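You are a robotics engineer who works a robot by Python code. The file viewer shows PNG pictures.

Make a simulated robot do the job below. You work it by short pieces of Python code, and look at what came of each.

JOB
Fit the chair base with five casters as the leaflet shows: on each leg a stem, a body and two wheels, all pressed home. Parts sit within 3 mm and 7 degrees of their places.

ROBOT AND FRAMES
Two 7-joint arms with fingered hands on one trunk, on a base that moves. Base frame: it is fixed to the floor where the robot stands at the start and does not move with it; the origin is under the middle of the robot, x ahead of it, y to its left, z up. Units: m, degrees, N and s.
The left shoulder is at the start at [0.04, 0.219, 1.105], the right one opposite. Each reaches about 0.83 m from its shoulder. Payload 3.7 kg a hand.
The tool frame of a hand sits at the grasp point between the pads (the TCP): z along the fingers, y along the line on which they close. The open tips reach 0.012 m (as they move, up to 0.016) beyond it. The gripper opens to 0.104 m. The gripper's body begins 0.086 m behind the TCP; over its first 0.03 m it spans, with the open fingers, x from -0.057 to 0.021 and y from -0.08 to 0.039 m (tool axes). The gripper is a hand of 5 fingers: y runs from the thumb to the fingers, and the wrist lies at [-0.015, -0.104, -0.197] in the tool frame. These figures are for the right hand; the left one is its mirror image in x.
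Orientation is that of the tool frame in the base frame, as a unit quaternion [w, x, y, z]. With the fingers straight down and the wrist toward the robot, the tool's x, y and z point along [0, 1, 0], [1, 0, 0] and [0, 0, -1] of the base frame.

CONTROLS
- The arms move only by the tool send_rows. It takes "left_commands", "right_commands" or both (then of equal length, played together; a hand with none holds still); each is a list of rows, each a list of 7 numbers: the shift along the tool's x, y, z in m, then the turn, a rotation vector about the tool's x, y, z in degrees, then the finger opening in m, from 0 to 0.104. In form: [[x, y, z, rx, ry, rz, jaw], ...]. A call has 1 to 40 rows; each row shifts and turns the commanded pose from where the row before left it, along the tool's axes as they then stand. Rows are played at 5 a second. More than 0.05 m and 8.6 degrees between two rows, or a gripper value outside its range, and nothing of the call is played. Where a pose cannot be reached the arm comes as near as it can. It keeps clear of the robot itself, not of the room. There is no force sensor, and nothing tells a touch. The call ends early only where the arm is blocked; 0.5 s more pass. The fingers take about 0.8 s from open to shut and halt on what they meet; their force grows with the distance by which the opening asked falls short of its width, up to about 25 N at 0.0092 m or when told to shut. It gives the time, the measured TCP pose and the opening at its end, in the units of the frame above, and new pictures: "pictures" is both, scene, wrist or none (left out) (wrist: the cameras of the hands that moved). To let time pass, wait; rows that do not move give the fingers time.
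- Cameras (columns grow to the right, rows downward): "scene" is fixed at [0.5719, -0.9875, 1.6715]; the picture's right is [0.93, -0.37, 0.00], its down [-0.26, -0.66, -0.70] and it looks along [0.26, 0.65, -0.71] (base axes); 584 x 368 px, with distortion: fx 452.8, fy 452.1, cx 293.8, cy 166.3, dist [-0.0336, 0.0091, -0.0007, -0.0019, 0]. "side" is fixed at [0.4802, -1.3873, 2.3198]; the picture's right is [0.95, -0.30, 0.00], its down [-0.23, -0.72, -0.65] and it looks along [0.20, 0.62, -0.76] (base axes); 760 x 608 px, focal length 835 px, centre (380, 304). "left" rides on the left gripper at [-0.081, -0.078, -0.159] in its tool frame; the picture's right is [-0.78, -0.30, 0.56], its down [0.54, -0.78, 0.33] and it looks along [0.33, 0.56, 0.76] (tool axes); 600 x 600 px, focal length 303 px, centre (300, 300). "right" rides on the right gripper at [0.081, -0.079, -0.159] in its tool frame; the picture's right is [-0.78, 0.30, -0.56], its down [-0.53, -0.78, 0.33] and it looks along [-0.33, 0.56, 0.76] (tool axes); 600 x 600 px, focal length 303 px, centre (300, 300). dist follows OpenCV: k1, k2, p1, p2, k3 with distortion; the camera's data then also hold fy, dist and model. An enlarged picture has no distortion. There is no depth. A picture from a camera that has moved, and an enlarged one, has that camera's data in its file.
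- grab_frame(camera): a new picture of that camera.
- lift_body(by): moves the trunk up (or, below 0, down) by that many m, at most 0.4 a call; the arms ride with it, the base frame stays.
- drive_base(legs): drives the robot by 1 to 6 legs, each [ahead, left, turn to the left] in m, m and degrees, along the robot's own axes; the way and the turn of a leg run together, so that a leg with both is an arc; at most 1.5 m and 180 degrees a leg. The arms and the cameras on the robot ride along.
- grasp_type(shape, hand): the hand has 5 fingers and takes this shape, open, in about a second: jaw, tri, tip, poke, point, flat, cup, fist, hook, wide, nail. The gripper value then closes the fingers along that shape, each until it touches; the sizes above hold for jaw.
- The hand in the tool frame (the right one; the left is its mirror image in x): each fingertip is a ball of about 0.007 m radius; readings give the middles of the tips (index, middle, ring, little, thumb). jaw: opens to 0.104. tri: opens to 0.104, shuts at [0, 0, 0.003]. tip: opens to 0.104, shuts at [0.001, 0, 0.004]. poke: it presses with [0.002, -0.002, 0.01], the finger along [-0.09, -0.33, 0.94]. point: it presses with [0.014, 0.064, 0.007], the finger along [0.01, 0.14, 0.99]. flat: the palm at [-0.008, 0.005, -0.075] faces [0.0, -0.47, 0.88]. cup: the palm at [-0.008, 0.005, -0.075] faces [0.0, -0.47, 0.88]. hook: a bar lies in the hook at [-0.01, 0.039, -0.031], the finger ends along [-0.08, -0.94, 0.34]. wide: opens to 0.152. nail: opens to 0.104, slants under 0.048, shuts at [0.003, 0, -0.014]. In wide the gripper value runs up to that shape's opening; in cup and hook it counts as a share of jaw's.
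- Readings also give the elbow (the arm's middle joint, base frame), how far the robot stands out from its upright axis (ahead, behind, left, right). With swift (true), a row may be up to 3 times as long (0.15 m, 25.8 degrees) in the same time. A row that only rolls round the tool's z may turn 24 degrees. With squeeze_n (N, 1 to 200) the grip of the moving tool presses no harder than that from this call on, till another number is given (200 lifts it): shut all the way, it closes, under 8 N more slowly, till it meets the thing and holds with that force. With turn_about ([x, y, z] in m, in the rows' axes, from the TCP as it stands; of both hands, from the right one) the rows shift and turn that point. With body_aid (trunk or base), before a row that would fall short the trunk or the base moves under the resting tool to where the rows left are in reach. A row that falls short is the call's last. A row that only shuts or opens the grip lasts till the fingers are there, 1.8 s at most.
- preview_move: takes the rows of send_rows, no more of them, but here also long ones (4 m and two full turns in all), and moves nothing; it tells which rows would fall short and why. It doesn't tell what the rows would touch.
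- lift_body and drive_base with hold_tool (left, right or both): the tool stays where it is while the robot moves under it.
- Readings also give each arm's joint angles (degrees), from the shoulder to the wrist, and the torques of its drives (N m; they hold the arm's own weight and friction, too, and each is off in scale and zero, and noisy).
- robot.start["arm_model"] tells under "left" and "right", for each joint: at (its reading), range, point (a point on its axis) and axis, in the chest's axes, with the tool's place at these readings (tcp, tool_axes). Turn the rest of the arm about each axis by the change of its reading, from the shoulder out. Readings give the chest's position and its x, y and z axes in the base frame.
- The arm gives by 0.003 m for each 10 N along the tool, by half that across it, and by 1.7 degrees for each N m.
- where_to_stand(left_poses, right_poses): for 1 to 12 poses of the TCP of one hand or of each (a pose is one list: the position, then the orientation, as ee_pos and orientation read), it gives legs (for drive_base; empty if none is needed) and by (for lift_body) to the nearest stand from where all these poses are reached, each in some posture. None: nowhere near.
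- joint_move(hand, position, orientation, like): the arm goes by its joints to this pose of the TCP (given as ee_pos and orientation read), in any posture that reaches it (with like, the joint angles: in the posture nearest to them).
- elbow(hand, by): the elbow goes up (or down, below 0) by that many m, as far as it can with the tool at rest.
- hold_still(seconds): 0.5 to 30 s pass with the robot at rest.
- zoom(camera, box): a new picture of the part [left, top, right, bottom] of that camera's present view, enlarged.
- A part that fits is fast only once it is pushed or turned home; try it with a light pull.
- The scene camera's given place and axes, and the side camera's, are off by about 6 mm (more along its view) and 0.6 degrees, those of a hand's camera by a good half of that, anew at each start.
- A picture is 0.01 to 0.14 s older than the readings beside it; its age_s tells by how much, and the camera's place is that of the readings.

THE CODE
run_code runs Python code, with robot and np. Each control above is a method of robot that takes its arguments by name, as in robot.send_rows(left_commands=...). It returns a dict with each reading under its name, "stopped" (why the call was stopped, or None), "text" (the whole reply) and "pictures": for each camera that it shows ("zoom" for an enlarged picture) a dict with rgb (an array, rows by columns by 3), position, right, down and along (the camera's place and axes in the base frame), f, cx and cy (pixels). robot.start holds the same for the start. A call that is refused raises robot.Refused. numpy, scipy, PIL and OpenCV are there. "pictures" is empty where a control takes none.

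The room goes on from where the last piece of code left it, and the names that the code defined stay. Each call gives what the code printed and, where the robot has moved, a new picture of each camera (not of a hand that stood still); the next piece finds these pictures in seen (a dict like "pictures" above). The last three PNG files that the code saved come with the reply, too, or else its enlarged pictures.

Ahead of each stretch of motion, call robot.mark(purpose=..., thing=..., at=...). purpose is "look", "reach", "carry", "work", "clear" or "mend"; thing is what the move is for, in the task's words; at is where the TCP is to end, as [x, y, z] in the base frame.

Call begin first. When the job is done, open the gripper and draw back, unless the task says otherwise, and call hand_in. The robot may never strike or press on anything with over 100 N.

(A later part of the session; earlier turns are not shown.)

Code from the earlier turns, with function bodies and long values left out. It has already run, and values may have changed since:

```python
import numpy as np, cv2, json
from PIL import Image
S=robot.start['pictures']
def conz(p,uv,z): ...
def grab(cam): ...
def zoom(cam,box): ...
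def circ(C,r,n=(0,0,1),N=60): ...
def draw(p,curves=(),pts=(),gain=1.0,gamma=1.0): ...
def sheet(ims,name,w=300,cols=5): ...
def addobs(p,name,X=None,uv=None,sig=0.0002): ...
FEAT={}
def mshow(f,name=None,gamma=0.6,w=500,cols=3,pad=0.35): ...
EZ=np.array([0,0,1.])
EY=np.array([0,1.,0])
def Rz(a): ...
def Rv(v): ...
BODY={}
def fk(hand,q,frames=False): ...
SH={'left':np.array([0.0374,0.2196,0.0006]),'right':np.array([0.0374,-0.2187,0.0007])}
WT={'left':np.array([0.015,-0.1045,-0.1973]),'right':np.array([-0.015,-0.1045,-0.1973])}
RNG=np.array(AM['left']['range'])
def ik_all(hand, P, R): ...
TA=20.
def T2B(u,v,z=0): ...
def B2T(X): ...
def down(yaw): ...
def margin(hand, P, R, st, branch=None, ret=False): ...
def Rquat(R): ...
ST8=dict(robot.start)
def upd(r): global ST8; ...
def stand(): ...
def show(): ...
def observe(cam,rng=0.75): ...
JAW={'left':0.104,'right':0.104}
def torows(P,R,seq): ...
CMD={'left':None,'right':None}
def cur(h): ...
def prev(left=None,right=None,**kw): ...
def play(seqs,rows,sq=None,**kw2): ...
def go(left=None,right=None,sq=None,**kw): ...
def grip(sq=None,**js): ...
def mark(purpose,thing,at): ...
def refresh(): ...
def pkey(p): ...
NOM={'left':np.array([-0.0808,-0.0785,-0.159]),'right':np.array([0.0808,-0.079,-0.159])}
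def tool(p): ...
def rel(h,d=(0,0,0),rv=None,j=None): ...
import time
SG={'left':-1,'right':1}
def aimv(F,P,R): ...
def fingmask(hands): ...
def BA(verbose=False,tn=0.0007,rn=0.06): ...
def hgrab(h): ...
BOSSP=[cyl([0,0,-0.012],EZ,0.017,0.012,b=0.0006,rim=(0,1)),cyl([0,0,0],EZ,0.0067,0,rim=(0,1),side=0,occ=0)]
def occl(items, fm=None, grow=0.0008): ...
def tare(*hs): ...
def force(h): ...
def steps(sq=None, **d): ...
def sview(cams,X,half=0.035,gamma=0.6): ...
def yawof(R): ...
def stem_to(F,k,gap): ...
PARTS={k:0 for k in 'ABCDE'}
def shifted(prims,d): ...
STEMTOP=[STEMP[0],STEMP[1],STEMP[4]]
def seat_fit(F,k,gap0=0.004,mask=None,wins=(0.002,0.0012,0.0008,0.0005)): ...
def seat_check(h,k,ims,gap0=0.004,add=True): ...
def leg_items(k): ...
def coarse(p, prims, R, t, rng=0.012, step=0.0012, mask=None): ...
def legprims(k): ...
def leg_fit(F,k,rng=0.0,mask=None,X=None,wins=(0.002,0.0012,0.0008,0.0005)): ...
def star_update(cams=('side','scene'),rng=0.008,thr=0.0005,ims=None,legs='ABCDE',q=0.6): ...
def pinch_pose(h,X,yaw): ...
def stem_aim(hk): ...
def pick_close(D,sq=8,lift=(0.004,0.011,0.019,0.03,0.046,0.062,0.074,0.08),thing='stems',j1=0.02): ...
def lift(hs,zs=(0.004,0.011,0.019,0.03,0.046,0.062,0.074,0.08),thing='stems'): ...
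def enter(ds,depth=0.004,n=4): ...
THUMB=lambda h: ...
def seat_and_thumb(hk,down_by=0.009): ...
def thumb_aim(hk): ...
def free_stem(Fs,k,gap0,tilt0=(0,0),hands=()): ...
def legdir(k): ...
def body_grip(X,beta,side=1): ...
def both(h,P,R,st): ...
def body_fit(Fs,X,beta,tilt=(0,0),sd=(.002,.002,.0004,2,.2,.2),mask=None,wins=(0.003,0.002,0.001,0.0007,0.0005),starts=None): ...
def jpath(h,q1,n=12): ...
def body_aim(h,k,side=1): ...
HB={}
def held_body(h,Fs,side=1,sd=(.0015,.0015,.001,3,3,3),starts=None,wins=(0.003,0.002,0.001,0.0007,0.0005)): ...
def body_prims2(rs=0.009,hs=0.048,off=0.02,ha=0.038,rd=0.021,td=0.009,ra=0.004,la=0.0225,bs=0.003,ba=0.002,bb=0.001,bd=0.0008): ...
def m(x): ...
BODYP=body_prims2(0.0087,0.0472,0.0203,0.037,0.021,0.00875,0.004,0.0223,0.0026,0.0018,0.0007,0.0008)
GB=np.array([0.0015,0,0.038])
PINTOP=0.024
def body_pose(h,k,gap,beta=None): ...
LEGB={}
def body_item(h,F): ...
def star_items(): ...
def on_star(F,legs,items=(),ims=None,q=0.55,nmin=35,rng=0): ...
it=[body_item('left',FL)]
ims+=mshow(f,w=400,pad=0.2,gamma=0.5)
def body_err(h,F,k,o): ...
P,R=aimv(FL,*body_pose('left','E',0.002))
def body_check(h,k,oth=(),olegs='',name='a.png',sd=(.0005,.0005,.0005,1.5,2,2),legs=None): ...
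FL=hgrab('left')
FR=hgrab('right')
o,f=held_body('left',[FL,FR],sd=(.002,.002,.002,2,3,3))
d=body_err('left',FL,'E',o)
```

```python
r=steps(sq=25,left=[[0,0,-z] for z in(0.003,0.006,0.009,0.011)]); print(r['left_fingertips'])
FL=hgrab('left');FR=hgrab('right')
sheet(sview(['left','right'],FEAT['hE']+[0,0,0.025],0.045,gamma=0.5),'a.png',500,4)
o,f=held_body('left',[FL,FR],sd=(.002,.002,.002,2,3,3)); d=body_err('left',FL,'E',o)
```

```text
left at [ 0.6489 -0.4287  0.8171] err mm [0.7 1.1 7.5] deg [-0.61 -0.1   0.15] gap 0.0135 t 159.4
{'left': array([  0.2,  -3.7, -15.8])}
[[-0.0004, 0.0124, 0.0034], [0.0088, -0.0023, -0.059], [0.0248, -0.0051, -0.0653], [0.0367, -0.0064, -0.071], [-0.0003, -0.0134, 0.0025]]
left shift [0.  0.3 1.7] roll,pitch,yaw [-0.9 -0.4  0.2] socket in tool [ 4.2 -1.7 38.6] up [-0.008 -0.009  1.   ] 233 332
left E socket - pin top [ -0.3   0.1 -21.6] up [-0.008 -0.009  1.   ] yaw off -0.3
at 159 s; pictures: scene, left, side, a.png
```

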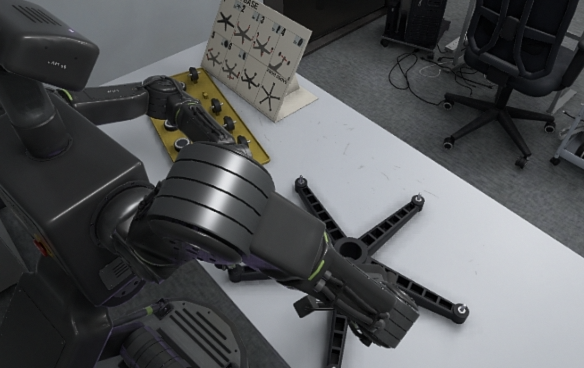

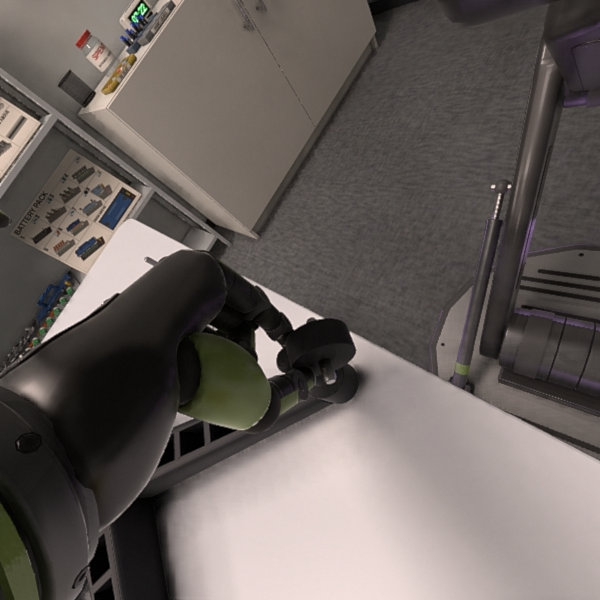

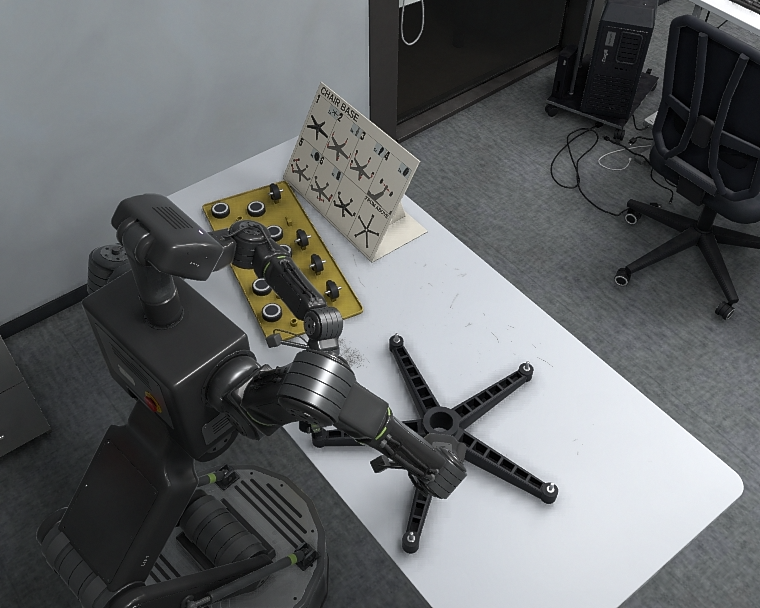

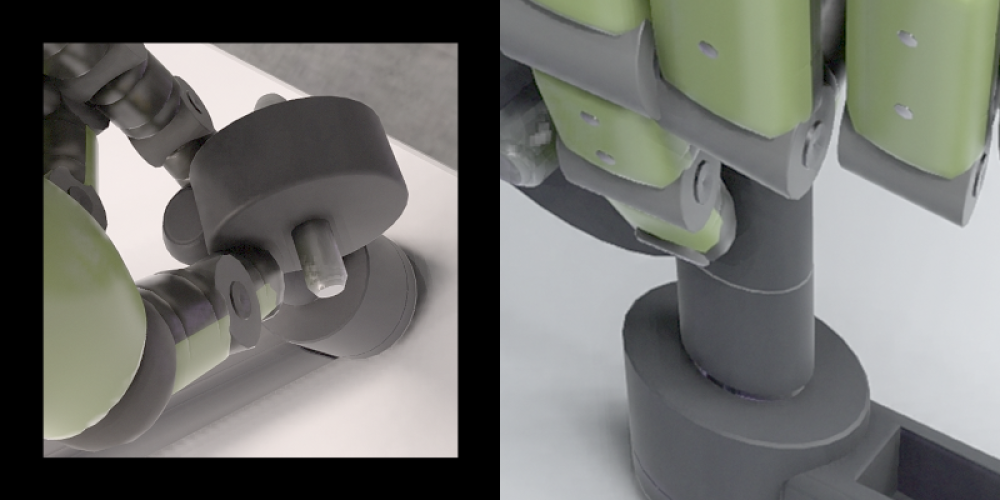

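```python
HB['left']=o
r=steps(left=[[0,0,z] for z in(0.005,0.009,0.012)])
FL=hgrab('left');FR=hgrab('right'); ims=sview(['right'],FEAT['hE']+[0,0,0.015],0.035,gamma=0.5)
o,f=held_body('left',[FL,FR],sd=(.002,.002,.002,2,3,3)); d=body_err('left',FL,'E',o)
def turn_about(h,C,deg,dz=0):
    P,R=cur(h); return (C+Rz(deg)@(P-C)+[0,0,dz],Rz(deg)@R,JAW[h])
seqs={'left':[turn_about('left',FEAT['hE'],a,z) for a,z in((2,-0.003),(4.5,-0.0045),(6,-0.0045))]}
r=play(seqs,{'left':torows(*cur('left'),seqs['left'])}); print(r['left_fingertips'])
FL=hgrab('left');FR=hgrab('right'); ims+=sview(['right'],FEAT['hE']+[0,0,0.015],0.035,gamma=0.5)
o,f=held_body('left',[FL,FR],sd=(.002,.002,.002,2,3,5),starts=[np.zeros(6),[0,0,0,0,0,-3],[0,0,0,0,0,-6]]); d=body_err('left',FL,'E',o)
sheet(ims+mshow(f,w=400,pad=0.2,gamma=0.5),'a.png',450,4)
```

```text
left at [ 0.6487 -0.4278  0.8178] err mm [ 0.5  2.  -3.8] deg [-0.24  0.09  0.14] gap 0.0128 t 160.3
{'left': array([-0.1,  1.5,  8.9])}
left shift [ 0.2 -0.2 -2.2] roll,pitch,yaw [ 1.4  0.6 -0.1] socket in tool [ 5.  -0.6 40.8] up [-0.01  0.01  1.  ] 204 329
left E socket - pin top [ -0.8   0.4 -22.4] up [-0.01  0.01  1.  ] yaw off -0.4
left at [ 0.6498 -0.4289  0.8179] err mm [1.5 1.2 0.8] deg [-0.06  0.24 -0.1 ] gap 0.0128 t 161.3
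[[-0.0014, 0.0115, 0.0029], [0.0088, -0.0023, -0.059], [0.0248, -0.0051, -0.0653], [0.0367, -0.0064, -0.071], [0.0009, -0.0132, 0.0016]]
left shift [ 0.5 -0.2 -1.7] roll,pitch,yaw [ 0.8 -3.5 -6.4] socket in tool [ 2.5 -1.1 40.5] up [ 0.062 -0.014  0.998] 214 328
left E socket - pin top [ -1.9   1.6 -22. ] up [ 0.062 -0.014  0.998] yaw off -1.0
at 161 s; pictures: scene, left, side, a.png
```

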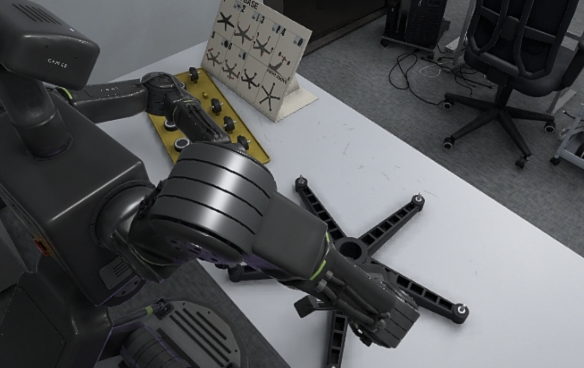

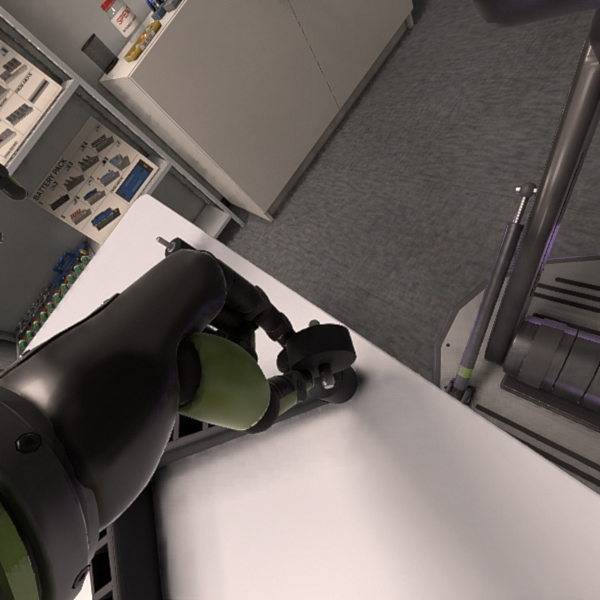

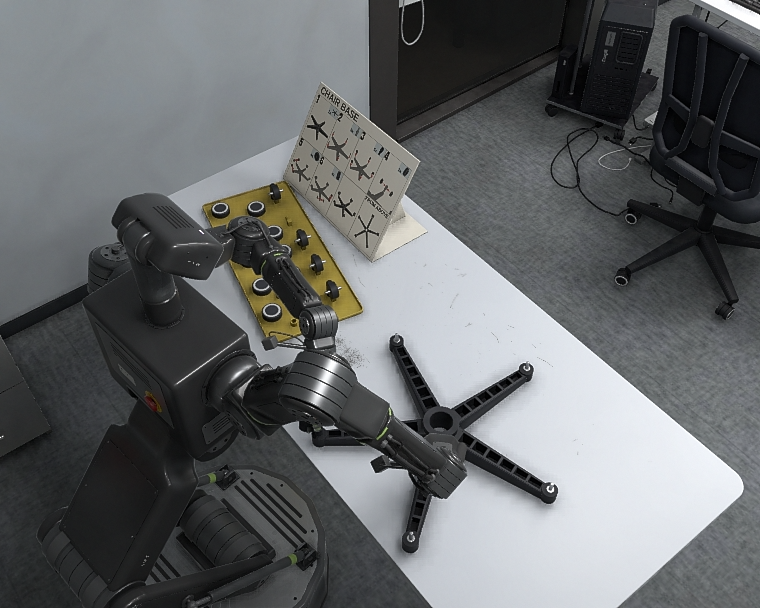

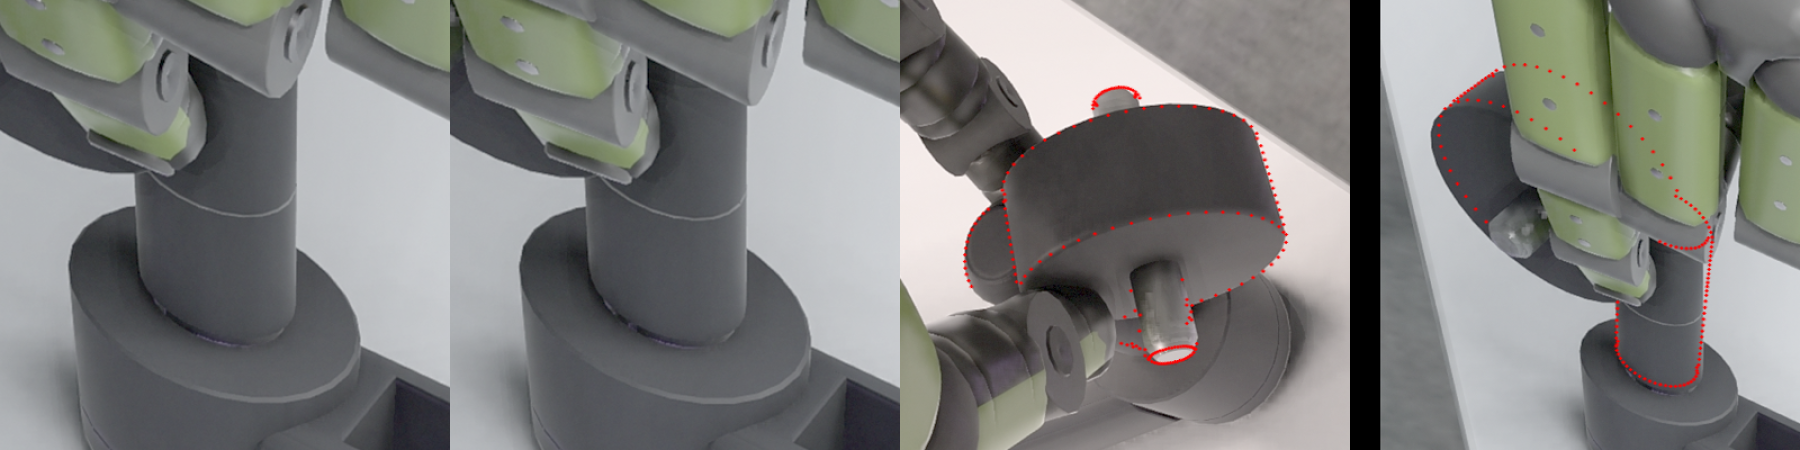

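```python
mark('clear','body',cur('left')[0]+[0,0,0.06])
r=grip(left=0.036); LEGB['E']=(legdir('E')-0.5,0.0024); PARTS['E']=2; HB.pop('left')
FL=hgrab('left');FR=hgrab('right');SD=grab('side')
for nm,F,uv in[('cab corner',FL,(270,219)),('cab other',FL,(412,25)),('shelf foot',FL,(244,224)),('table leg R',FR,(168,507)),('box',SD,(50,430)),('box2',SD,(0,457)),('wall',SD,(0,333)),('wall2',SD,(50,315))]:
    print(nm,B2T(conz(F,uv,0)).round(2))
print('table leg L',B2T(conz(S['side'],(192,390),0)).round(2),'end',B2T(conz(SD,(680,548),0.742)).round(3),'far',B2T(conz(SD,(600,355),0.742)).round(3),'edge',B2T(conz(SD,(430,605),0.742)).round(3))
s=stand(); o_=np.array([s[0],s[1],0]); Rb=Rz(s[2])
def box(x0,x1,y,z): return np.array([[x0,-y,z],[x1,-y,z],[x1,y,z],[x0,y,z],[x0,-y,z]])@Rb.T+o_
cv_=[box(-0.3,0.0,0.12,0.74),box(-0.15,0.06,0.12,0.86),box(-0.12,0.1,0.15,0.92),circ(o_+[0,0,0.25],0.33)]
Image.fromarray(draw(zoom('side',[0,250,400,570]),cv_,gamma=0.55)).save('a.png'); Image.fromarray(draw(FL,[c for c in cv_[:1]+cv_[3:]],gamma=0.55)).save('b.png'); Image.fromarray(draw(FR,gamma=0.55)).save('c.png')
```

```text
left at [ 0.649  -0.4282  0.8173] err mm [0.7 1.9 0.2] deg [-0.06  0.24  0.01] gap 0.038 t 162.8
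cab corner [ 0.15 -1.84  0.  ]
cab other [-1.15 -1.83  0.  ]
shelf foot [ 0.24 -2.01 -0.  ]
table leg R [ 0.58 -1.21  0.  ]
box [0.03 0.34 0.  ]
box2 [-0.14  0.34  0.  ]
wall [0.05 0.83 0.  ]
wall2 [0.22 0.81 0.  ]
table leg L [0.47 0.2  0.  ] end [ 0.895 -1.264  0.742] far [ 1.13  -0.834  0.742] edge [ 0.425 -1.048  0.742]
at 163 s; pictures: scene, left, side, a.png, b.png, c.png
```

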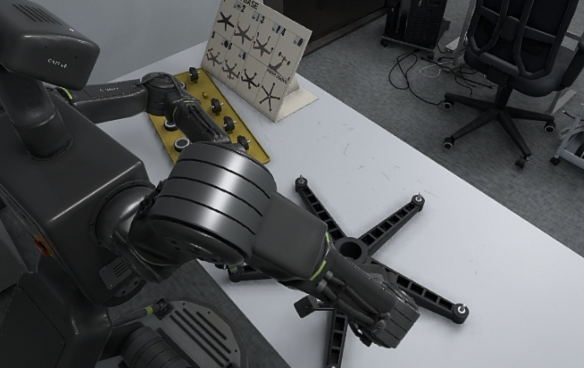

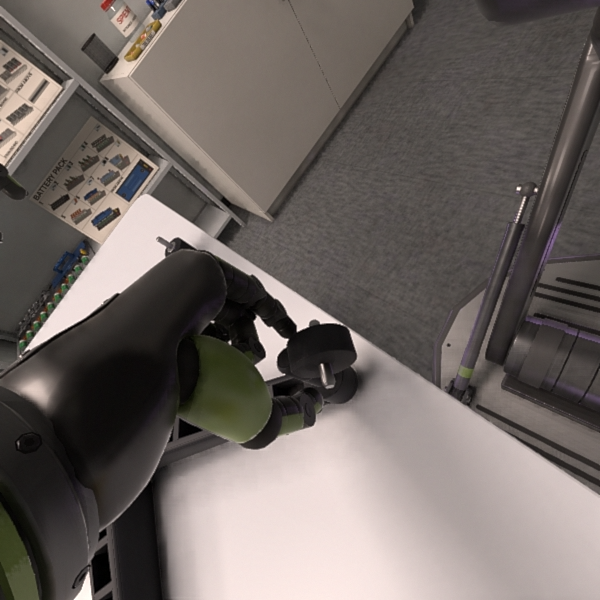

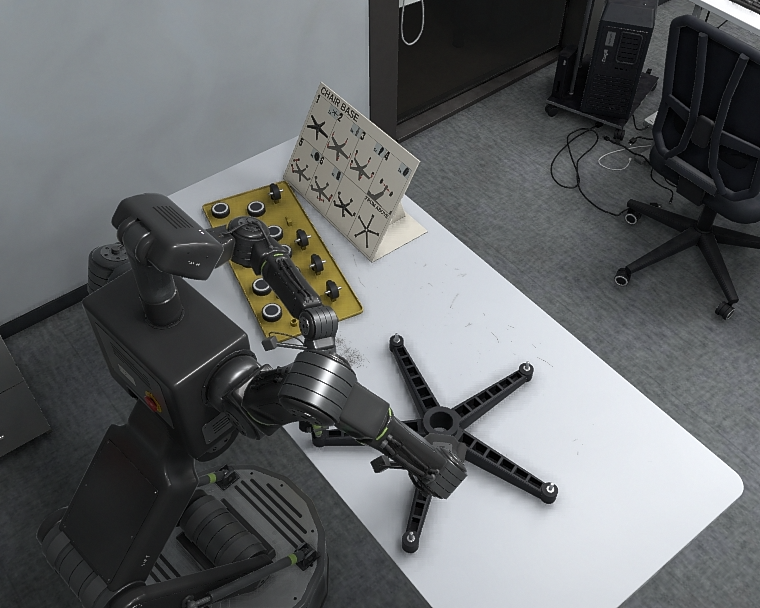

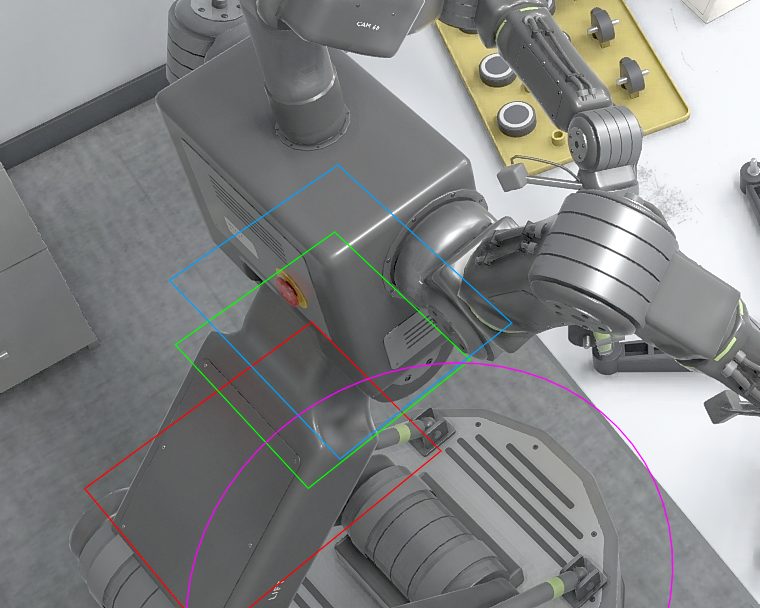

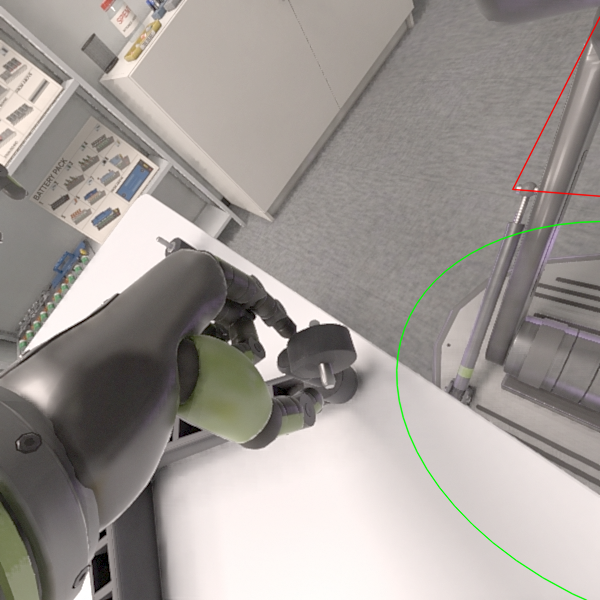

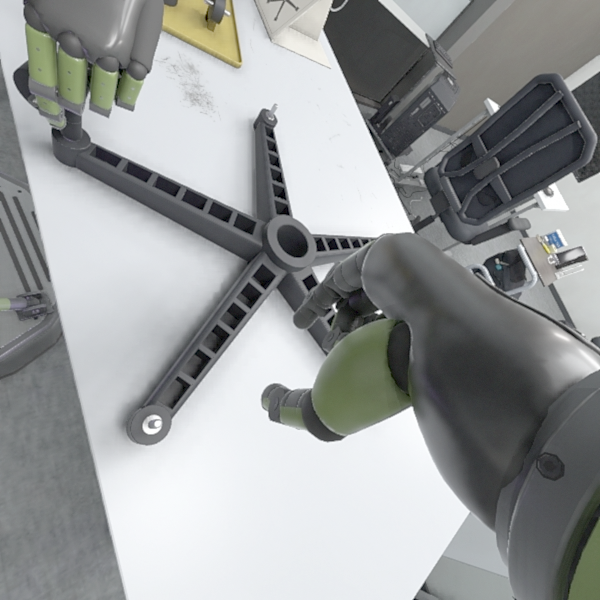

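```python
def stand_ok(u,v,hd):
    R=Rz(hd-TA); c=np.array([u,v,0])
    for x,y in((0,.14),(0,-.14),(-.38,.14),(-.38,-.14)):
        p=c+R@[x,y,0]
        if p[0]>0.39 and p[1]>-1.3: return False
        if p[1]>0.26 or p[1]<-1.72: return False
    for L_ in((0.47,0.2),(0.47,-1.2),(0.56,-1.2)):
        if np.hypot(u-L_[0],v-L_[1])<0.36: return False
    return v<0.0
STANDS=[(u,v,hd) for u in(0.04,0.12,0.2,0.27,0.33) for v in np.arange(-1.28,0.0,0.08) for hd in range(-40,81,15) if stand_ok(u,v,hd)]
def mkst(u,v,hd,z=1.105): return tuple(T2B(u,v)[:2])+(hd,z)
def mrg(h,P,R,st,br=-1):
    w=Rz(-st[2])@(P+R@WT[h]-[st[0],st[1],st[3]])-SH[h]
    if not 0.23<np.linalg.norm(w)<0.606: return -99
    return margin(h,P,R,st,br)
def search(poses,zs=(1.105,),top=4,br=-1,stands=None):
    out=[]
    for s in stands or STANDS:
        for z in zs:
            m=99
            for h,P,R in poses:
                m=min(m,mrg(h,P,R,mkst(*s,z),br if h=='right' else -1))
                if m<0: break
            if m>0: out.append((round(m),)+tuple(round(float(x),2) for x in s)+(z,))
    out.sort(reverse=True); return out[:top]
t0=time.time(); print(len(STANDS))
for k in 'ABCD':
    for h in('left','right'):
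        for side in(1,-1):
            P,R=body_grip(FEAT['h'+k]+[0,0,0.015],legdir(k),side)
            print(k,h,side,search([(h,P,R)]))
    P,R=body_grip(FEAT['h'+k]+[0,0,0.015],legdir(k),1); print(k,'right flipped',search([('right',P,R)],br=1))
for h in('left','right'):
    for k in(0,1,2): print('rev pick',h,k,search([(h,)+body_grip(BODY[k][:3],BODY[k][3],-1)]))
print(time.time()-t0)
```

```text
460
A left 1 [(36, 0.27, -0.88, -25.0, 1.105), (35, 0.27, -0.8, -25.0, 1.105), (32, 0.2, -0.72, -40.0, 1.105), (32, 0.2, -0.8, -40.0, 1.105)]
A left -1 [(65, 0.2, -0.96, 20.0, 1.105), (65, 0.12, -0.88, 5.0, 1.105), (63, 0.04, -0.72, -10.0, 1.105), (63, 0.04, -0.8, -10.0, 1.105)]
A right 1 [(35, 0.27, -0.56, 65.0, 1.105), (35, 0.27, -0.64, 65.0, 1.105), (35, 0.27, -0.72, 65.0, 1.105), (34, 0.33, -0.56, 35.0, 1.105)]
A right -1 [(64, 0.12, -0.08, 35.0, 1.105), (62, 0.04, -0.16, 50.0, 1.105), (58, 0.2, -0.08, 5.0, 1.105), (58, 0.12, -0.16, 20.0, 1.105)]
A right flipped [(39, 0.27, -0.4, 65.0, 1.105), (39, 0.2, -0.56, 80.0, 1.105), (38, 0.27, -0.72, 65.0, 1.105), (37, 0.27, -0.64, 65.0, 1.105)]
B left 1 [(49, 0.2, -0.96, -40.0, 1.105), (42, 0.2, -0.88, -40.0, 1.105), (37, 0.2, -0.8, -40.0, 1.105), (36, 0.2, -0.96, -25.0, 1.105)]
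B left -1 [(55, 0.27, -0.72, -25.0, 1.105), (54, 0.27, -0.64, -25.0, 1.105), (51, 0.27, -0.8, -25.0, 1.105), (50, 0.33, -0.8, 5.0, 1.105)]
B right 1 [(54, 0.27, -0.88, 65.0, 1.105), (51, 0.27, -0.8, 65.0, 1.105), (49, 0.33, -0.72, 35.0, 1.105), (47, 0.27, -0.72, 65.0, 1.105)]
B right -1 [(54, 0.27, -0.32, 65.0, 1.105), (51, 0.2, -0.48, 80.0, 1.105), (51, 0.2, -0.56, 80.0, 1.105), (47, 0.27, -0.4, 65.0, 1.105)]
B right flipped [(54, 0.27, -0.72, 65.0, 1.105), (51, 0.27, -0.8, 65.0, 1.105), (50, 0.33, -0.72, 35.0, 1.105), (49, 0.33, -0.64, 35.0, 1.105)]
C left 1 [(55, 0.04, -1.28, -10.0, 1.105), (54, 0.04, -1.28, 5.0, 1.105), (51, 0.04, -1.2, 5.0, 1.105), (50, 0.04, -1.2, -25.0, 1.105)]
C left -1 [(35, 0.27, -0.88, -25.0, 1.105), (34, 0.27, -0.8, -25.0, 1.105), (31, 0.27, -0.88, -10.0, 1.105), (31, 0.2, -0.8, -40.0, 1.105)]
C right 1 [(65, 0.04, -0.88, 50.0, 1.105), (64, 0.04, -0.8, 50.0, 1.105), (63, 0.2, -0.64, 20.0, 1.105), (63, 0.12, -0.72, 35.0, 1.105)]
C right -1 [(36, 0.27, -0.56, 65.0, 1.105), (36, 0.27, -0.64, 65.0, 1.105), (35, 0.27, -0.72, 65.0, 1.105), (34, 0.27, -0.48, 65.0, 1.105)]
C right flipped [(48, 0.04, -0.72, 80.0, 1.105), (46, 0.33, -0.4, 20.0, 1.105), (45, 0.12, -0.56, 65.0, 1.105), (45, 0.12, -0.56, 50.0, 1.105)]
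D left 1 [(55, 0.04, -1.28, 50.0, 1.105), (54, 0.04, -1.28, 35.0, 1.105), (51, 0.04, -1.2, 50.0, 1.105), (49, 0.04, -0.48, -40.0, 1.105)]
D left -1 [(33, 0.2, -0.72, -40.0, 1.105), (32, 0.2, -0.8, -25.0, 1.105), (32, 0.2, -0.88, -10.0, 1.105), (31, 0.27, -0.8, -25.0, 1.105)]
D right 1 [(61, 0.27, -0.24, -25.0, 1.105), (60, 0.2, -0.24, -10.0, 1.105), (60, 0.12, -0.24, 5.0, 1.105), (60, 0.04, -0.24, 20.0, 1.105)]
D right -1 [(55, 0.04, -1.28, 80.0, 1.105), (54, 0.04, -1.12, 50.0, 1.105), (54, 0.04, -1.2, 65.0, 1.105), (51, 0.04, -1.28, 65.0, 1.105)]
D right flipped [(50, 0.27, -0.16, 35.0, 1.105), (49, 0.33, -0.16, 35.0, 1.105), (48, 0.2, -0.16, 35.0, 1.105), (48, 0.12, -0.24, 50.0, 1.105)]
rev pick left 0 [(37, 0.27, -0.64, -25.0, 1.105), (37, 0.27, -0.72, -25.0, 1.105), (36, 0.27, -0.72, -10.0, 1.105), (35, 0.33, -0.8, 5.0, 1.105)]
rev pick left 1 [(36, 0.27, -0.48, -25.0, 1.105), (36, 0.27, -0.56, -25.0, 1.105), (36, 0.27, -0.64, -25.0, 1.105), (35, 0.27, -0.56, -10.0, 1.105)]
rev pick left 2 [(36, 0.27, -0.48, -25.0, 1.105), (35, 0.27, -0.4, -25.0, 1.105), (35, 0.27, -0.56, -25.0, 1.105), (33, 0.27, -0.32, -25.0, 1.105)]
rev pick right 0 [(40, 0.27, -0.4, 65.0, 1.105), (38, 0.27, -0.16, 65.0, 1.105), (38, 0.27, -0.32, 65.0, 1.105), (37, 0.27, -0.48, 65.0, 1.105)]
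rev pick right 1 [(38, 0.27, -0.24, 65.0, 1.105), (37, 0.27, -0.32, 65.0, 1.105), (36, 0.27, -0.4, 65.0, 1.105), (35, 0.33, -0.16, 35.0, 1.105)]
rev pick right 2 [(36, 0.27, -0.16, 65.0, 1.105), (34, 0.27, -0.24, 65.0, 1.105), (32, 0.27, -0.16, 50.0, 1.105), (32, 0.27, -0.32, 65.0, 1.105)]
4.224684715270996
at 163 s; pictures: none, as the robot has not moved
```

```python
import itertools
def bp(k,side=1): return body_grip(FEAT['h'+k]+[0,0,0.015],legdir(k),side)
for a,b in itertools.permutations('ABCD',2):
    s=search([('left',)+bp(a),('right',)+bp(b)],top=2)
    if s: print('L',a,'R',b,s)
print('R A+B',search([('right',)+bp('A'),('right',)+bp('B')],top=3))
print('R C+D',search([('right',)+bp('C'),('right',)+bp('D')],top=3))
def axle(k):
    b=LEGB[k][0] if k in LEGB else legdir(k); R=Rz(b); return FEAT['h'+k]+[0,0,0.0024]+R@[0.0203,0,0.037],R[:,1]
def wheel_R(h,b,roll,tilt=0):
    # b: bore direction (toward the body). roll 0: thumb on top; roll 90: index side up. tilt: tool z leans about tool y, index side leading
    z=np.array(b,float); y=-EZ; x=np.cross(y,z); R=np.array([x,y,z]).T
    return R@Rv([0,0,-SG[h]*roll])@Rv([0,-SG[h]*tilt,0])
print(wheel_R('right',EY,90).round(2),wheel_R('right',EY,90,30).round(2))
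def wheel_best(h,k,sgn,st,tilt,rolls):
    C,a=axle(k); b=-sgn*a; ms=[]
    for ro in rolls:
        R=wheel_R(h,b,ro,tilt); ms.append(min(mrg(h,C-b*d-R@[0,0,0.003],R,st) for d in(0.018,0.05)))
    i=int(np.argmax(ms)); return ms[i],rolls[i]
t0=time.time()
for tilt in(0,):
  for k in 'ABCDE':
    out=[]
    for s in STANDS:
        for z in(1.05,1.15):
            st=mkst(*s,z); C,a=axle(k); sgn=np.sign(np.cross(C-[st[0],st[1],0],a)[2])   # +a side lies to the robot's left
            ml=wheel_best('left',k,sgn,st,tilt,[0,30,60])
            if ml[0]<10: continue
            mr=wheel_best('right',k,-sgn,st,tilt,[0,30,60])
            out.append((round(min(ml[0],mr[0])),)+tuple(round(float(x),2) for x in s)+(z,ml[1],mr[1]))
    out.sort(reverse=True); print(k,tilt,out[:5])
print(time.time()-t0)
```

```text
L A R B [(20, 0.33, -0.64, 20.0, 1.105), (17, 0.33, -0.72, 20.0, 1.105)]
L A R C [(31, 0.27, -0.88, -10.0, 1.105), (25, 0.33, -0.56, 5.0, 1.105)]
L A R D [(29, 0.2, -0.56, -40.0, 1.105), (27, 0.2, -0.64, -40.0, 1.105)]
L B R C [(18, 0.27, -0.88, -10.0, 1.105), (17, 0.33, -0.8, 5.0, 1.105)]
L B R D [(16, 0.2, -0.72, -40.0, 1.105), (8, 0.27, -0.72, -25.0, 1.105)]
L C R D [(27, 0.2, -0.64, -40.0, 1.105), (23, 0.2, -0.72, -25.0, 1.105)]
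L D R B [(12, 0.2, -0.96, 80.0, 1.105), (5, 0.2, -0.88, 65.0, 1.105)]
L D R C [(44, 0.04, -1.12, 50.0, 1.105), (42, 0.04, -0.96, 35.0, 1.105)]
R A+B [(35, 0.27, -0.56, 65.0, 1.105), (35, 0.27, -0.64, 65.0, 1.105), (35, 0.27, -0.72, 65.0, 1.105)]
R C+D [(20, 0.12, -0.8, 5.0, 1.105), (19, 0.04, -0.88, 20.0, 1.105), (18, 0.2, -0.48, 80.0, 1.105)]
[[ 0.  1.  0.]
 [ 0.  0.  1.]
 [ 1. -0.  0.]] [[ 0.    1.   -0.  ]
 [ 0.5   0.    0.87]
 [ 0.87 -0.   -0.5 ]]
A 0 [(23, 0.27, -0.64, 65.0, 1.05, 0, 30), (23, 0.27, -0.72, 65.0, 1.05, 0, 30), (18, 0.27, -0.56, 65.0, 1.15, 0, 30), (17, 0.27, -0.56, 65.0, 1.05, 0, 30), (16, 0.27, -0.64, 65.0, 1.15, 0, 30)]
B 0 [(29, 0.33, -0.64, 20.0, 1.05, 30, 30), (29, 0.33, -0.72, 20.0, 1.05, 30, 30), (29, 0.33, -0.8, 20.0, 1.05, 30, 30), (26, 0.33, -0.8, 20.0, 1.15, 30, 30), (21, 0.33, -0.72, 20.0, 1.15, 30, 30)]
C 0 [(23, 0.27, -0.88, -25.0, 1.05, 30, 0), (16, 0.27, -0.8, -25.0, 1.05, 30, 0), (1, 0.2, -0.88, -40.0, 1.05, 30, 30), (-5, 0.2, -0.96, -40.0, 1.05, 30, 0)]
D 0 [(40, 0.04, -1.12, 65.0, 1.15, 60, 0), (40, 0.04, -1.12, 50.0, 1.15, 60, 0), (40, 0.04, -1.2, 65.0, 1.15, 60, 0), (40, 0.04, -1.2, 65.0, 1.05, 60, 0), (40, 0.04, -1.2, 50.0, 1.15, 60, 0)]
E 0 [(40, 0.12, -0.16, -25.0, 1.15, 0, 60), (40, 0.12, -0.16, -25.0, 1.05, 0, 60), (40, 0.12, -0.24, -10.0, 1.05, 0, 0), (40, 0.12, -0.24, -25.0, 1.15, 0, 60), (40, 0.12, -0.24, -25.0, 1.05, 0, 60)]
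25.33203411102295
at 163 s; pictures: none, as the robot has not moved
```

```python
def chest_pose(x,y,z,yaw):
    s=stand(); return np.array([s[0],s[1],0])+Rz(s[2])@[x,y,0]+[0,0,z],down(s[2]+yaw)
Ph,Rh=chest_pose(0.45,0.36,0.92,-5)
L=[rel('left',(0,0,0.06),j=0.038),(np.array([0.68,-0.25,0.91]),down(-75),0.038),(np.array([0.68,0.0,0.92]),down(-20),0.038),(Ph,Rh,0.038)]
r=prev(L,None)
if 'every row' in r['text']: mark('clear','body',Ph); r=go(L,None)
def jlow(h,q1,n=25):
    q0=np.array(ST8[h+'_joint angles']); Rc=np.array(ST8['chest axes']).T; c=np.array(ST8['chest position']); lo=[];T=[]
    for t in np.linspace(0,1,n):
        P,R,pts,ax=fk(h,q0+(q1-q0)*t,True); X=np.array([P,P+R@NOM[h],pts[5],pts[3],P+R@[0,0.04,-0.05],P+R@[-0.05*SG[h],0,-0.08]])@Rc.T+c; lo.append(X[:,2]); T.append(X[0])
    T=np.array(T); d=T[-1]-T[0]; d/=np.linalg.norm(d)
    return np.min(lo,0).round(3),np.linalg.norm(np.cross(T-T[0],d),axis=1).max().round(3)
for P,y in[(body_grip(BODY[0][:3],BODY[0][3])[0]+[0,0,0.16],8),(np.array([0.85,-0.25,1.0]),20),(np.array([0.9,-0.4,1.0]),40),(np.array([0.9,-0.5,1.0]),60)]:
    m,q=margin('right',P,down(y),stand(),-1,True); print(P,m,q.round(),jlow('right',q))
```

```text
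22 rows: every row is in reach
left fingertips at the last pose, as now bent (base frame): [[0.643, 0.168, 0.914], [0.612, 0.165, 0.966], [0.603, 0.178, 0.974], [0.598, 0.189, 0.982], [0.595, 0.147, 0.916]]
left at [0.6196 0.1569 0.9175] err mm [ 0.2  0.9 -2.5] deg [-0.22 -0.13 -0.2 ] gap 0.0391 t 168.4
[ 0.7858 -0.0262  0.9476] 13.46425111319715 [ 95. -10. -89.  71.  58. -98.  98.] (array([0.893, 0.833, 0.903, 1.006, 0.921, 0.964]), np.float64(0.339))
[ 0.85 -0.25  1.  ] 25.106570993983183 [107.  37. -92. 117.  69. -90.  88.] (array([0.94 , 0.934, 0.996, 1.08 , 0.99 , 1.016]), np.float64(0.278))
[ 0.9 -0.4  1. ] 20.778858751529697 [ 129.   71. -116.  123.   82.  -64.   43.] (array([0.94 , 0.954, 1.021, 1.105, 0.984, 1.02 ]), np.float64(0.263))
[ 0.9 -0.5  1. ] 26.716628166425835 [ 11.  86.  10. 117.  99. -73.  -4.] (array([0.94 , 1.054, 1.101, 1.096, 0.99 , 1.02 ]), np.float64(0.302))
at 168 s; pictures: scene, left, side
```

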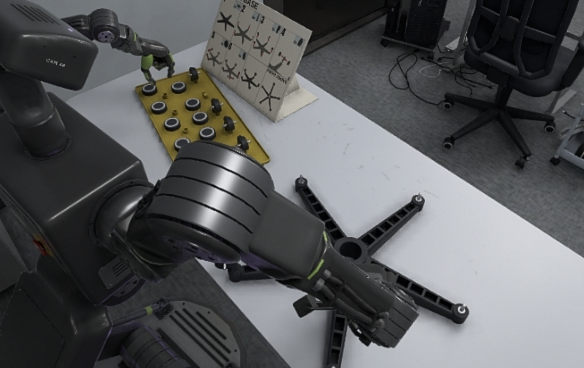

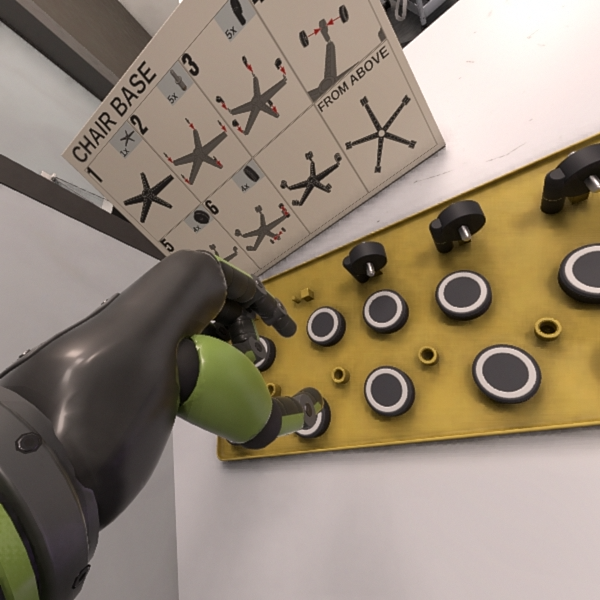

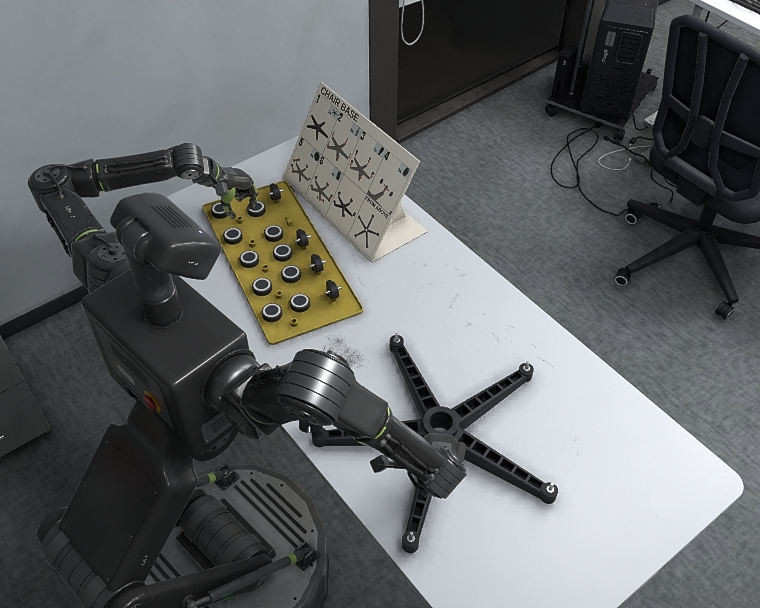

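```python
def posture(h,P,R,ez=-0.05,br=-1,st=None):
    st=st or stand(); Rb=Rz(st[2]); Q,El,W=ik_all(h,Rb.T@(P-[st[0],st[1],st[3]]),Rb.T@R)
    m=np.minimum(Q-RNG[:,0],RNG[:,1]-Q).min(1); ok=(m>5)&(np.sign(Q[:,5])==br)&(El[:,1]*-SG[h]>0.15)
    i=np.where(ok,np.abs(El[:,2]-ez),9).argmin(); return Q[i]
Pj=np.array([0.83,-0.2,0.99]); Rj=down(20); q=posture('right',Pj,Rj); print(q.round(),jlow('right',q))
mark('reach','body',Pj)
try:
    r=upd(robot.joint_move(hand='right',position=[float(x) for x in Pj],orientation=[float(x) for x in Rquat(Rj)],like=[float(x) for x in q])); CMD['right']=None; print(r['text'][:200]); show()
except robot.Refused as e: print('refused',e)
```

```text
[  84.   24.  -68.  112.   53. -109.   82.] (array([0.94 , 0.923, 0.982, 1.03 , 0.99 , 1.012]), np.float64(0.283))
time_s: 174.2
left_ee_pos: [0.6194, 0.1588, 0.9181]
left_orientation: [0.003, 0.554, 0.832, -0.004]
left_finger_gap: 0.0391
left_shape: tip
left_fingertips: [[0.0002, 0.0257, 0.0042], [0.0092, -0.0044
left [0.6194 0.1588 0.9181] yaw 22.7 z [ 0.001 -0.01  -1.   ] gap 0.0391 q [77.6, 83.4, -75.4, 118.0, 70.4, -60.6, 34.0]
right [ 0.8302 -0.1998  0.9905] yaw 20.1 z [ 0.003  0.    -1.   ] gap 0.0386 q [86.9, 25.2, -71.2, 113.4, 55.4, -107.2, 84.3]
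t 174.2 chest [0.3903, -0.369, 1.1108]
at 174 s; pictures: scene, right, side
```

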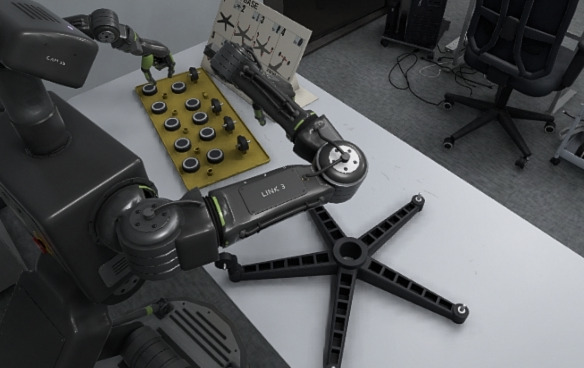

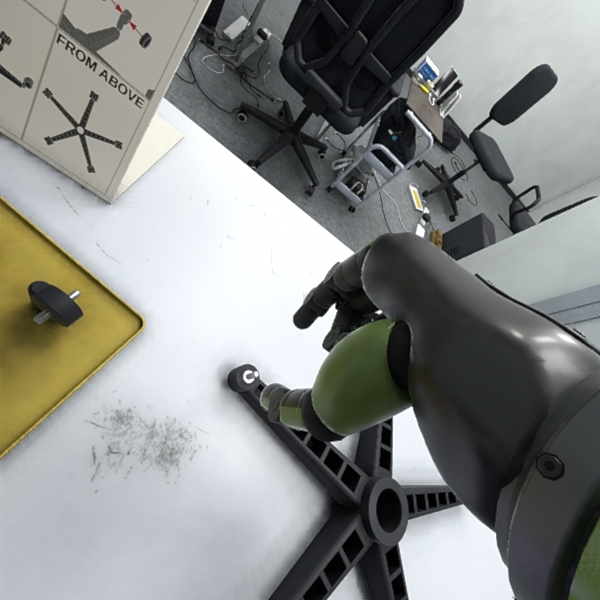

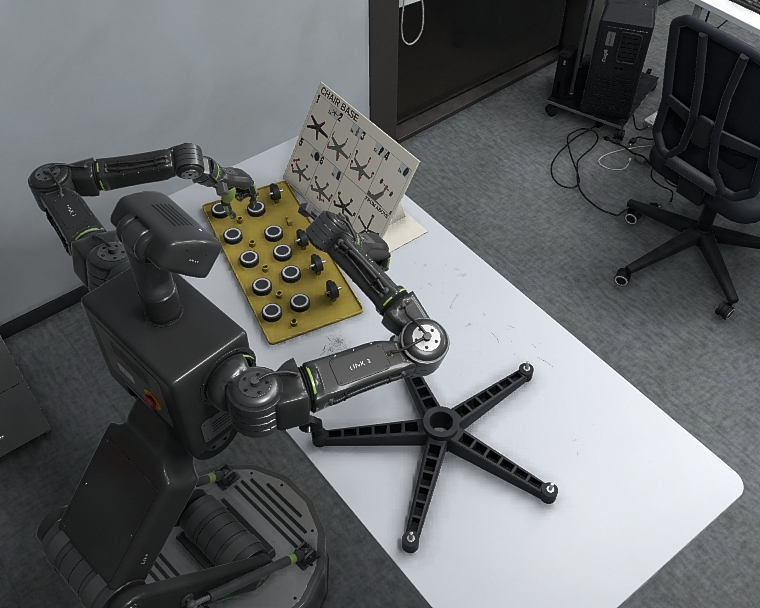

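```python
def body_grip(X,beta,side=1,h=None):
    R=down(beta+90*side); return X+Rz(beta)@GB-R@np.array([0.0008*SG[h] if h else 0,0,0.0035]),R
def body_aim(h,k,side=1):
    F=hgrab(h);observe(h,0.42);BA();refresh(); P,R=tool(F)
    f=body_fit([F],BODY[k][:3],BODY[k][3],sd=(.002,.002,.0002,2,.1,.1),mask=fingmask([(P,R,ST8[h+'_fingertips'],[0,4])]))
    Pt,Rt=body_grip(f['x'][:3],f['x'][3],side,h)
    print(h,f['x'],((f['x']-BODY[k])[:3]*1000).round(1),f['n'],f['N'],'move',((Pt-P)*1000).round(1),'yaw',round((yawof(Rt)-yawof(R)+180)%360-180,1)); return Pt-P,f
Pr,Rr_=body_grip(BODY[0][:3],BODY[0][3],1,'right')
Rr=[(Pr+[0.005,-0.02,0.1],Rr_,0.04),(Pr+[0,0,0.045],Rr_,0.04),(Pr,Rr_,0.038)]
r=prev(None,Rr,dec=6)
if 'every row' in r['text']:
    mark('reach','body',Pr); r=go(None,Rr,dec=6); show()
    d,f=body_aim('right',0); mshow(f,'a.png',w=600,pad=0.4,gamma=0.5)
```

```text
11 rows: every row is in reach
right fingertips at the last pose, as now bent (base frame): [[0.812, -0.023, 0.783], [0.784, -0.036, 0.834], [0.782, -0.053, 0.842], [0.782, -0.064, 0.849], [0.758, -0.031, 0.784]]
right at [ 0.7861 -0.0263  0.7858] err mm [ 0.1  0.6 -1.8] deg [-0.17  0.15 -0.07] gap 0.0378 t 176.6
left [0.6194 0.1588 0.9181] yaw 22.7 z [ 0.    -0.007 -1.   ] gap 0.0391 q [78.0, 83.3, -75.2, 118.1, 70.7, -61.3, 34.0]
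right [ 0.7861 -0.0263  0.7858] yaw 8.0 z [-0.003 -0.003 -1.   ] gap 0.0378 q [74.7, -9.9, -94.1, 68.7, 40.2, -90.4, 101.8]
t 176.6 chest [0.3887, -0.3683, 1.1068]
right 
Traceback (most recent call last):
  File "code92", line 14, in <module>
    d,f=body_aim('right',0); mshow(f,'a.png',w=600,pad=0.4,gamma=0.5)
        ~~~~~~~~^^^^^^^^^^^
  File "code92", line 8, in body_aim
    print(h,f['x'],((f['x']-BODY[k])[:3]*1000).round(1),f['n'],f['N'],'move',((Pt-P)*1000).round(1),'yaw',round((yawof(Rt)-yawof(R)+180)%360-180,1)); return Pt-P,f
                     ~~~~~~^~~~~~~~
ValueError: operands could not be broadcast together with shapes (6,) (4,)
at 177 s; pictures: scene, right, side, 902_zoom.png, 903_zoom.png
```

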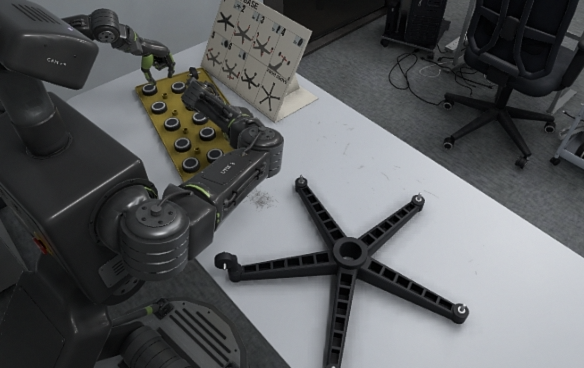

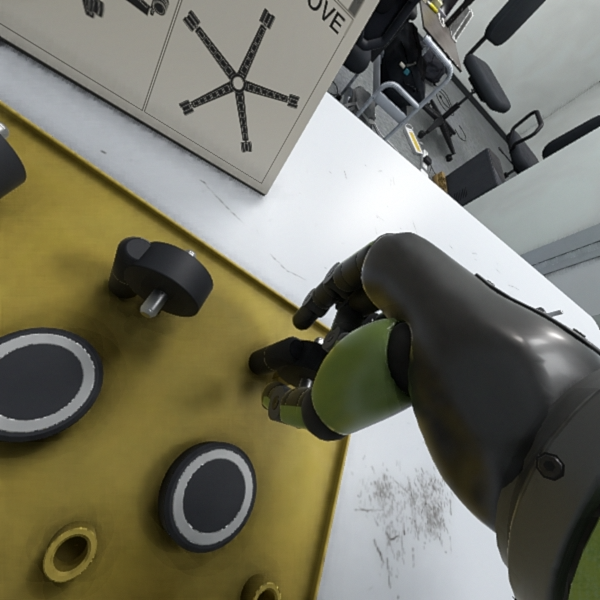

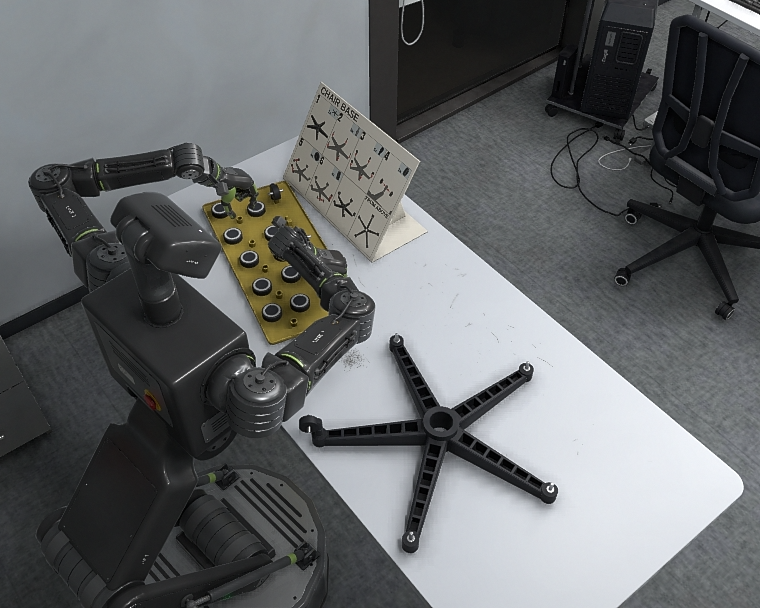

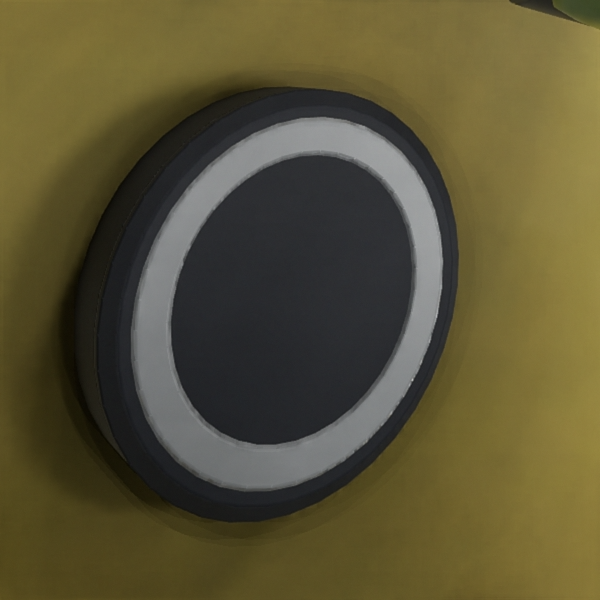

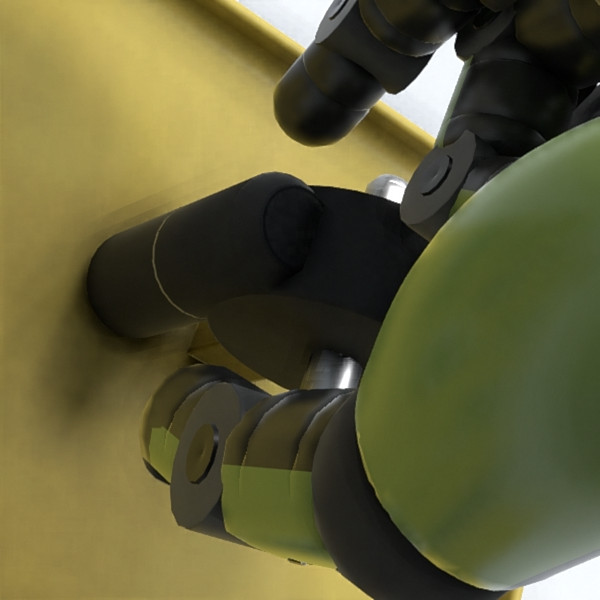

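```python
from matplotlib.path import Path as MPath
```

```text
Traceback (most recent call last):
  File "code93", line 2, in <module>
    from matplotlib.path import Path as MPath
ModuleNotFoundError: No module named 'matplotlib'
at 177 s; pictures: none, as the robot has not moved
```

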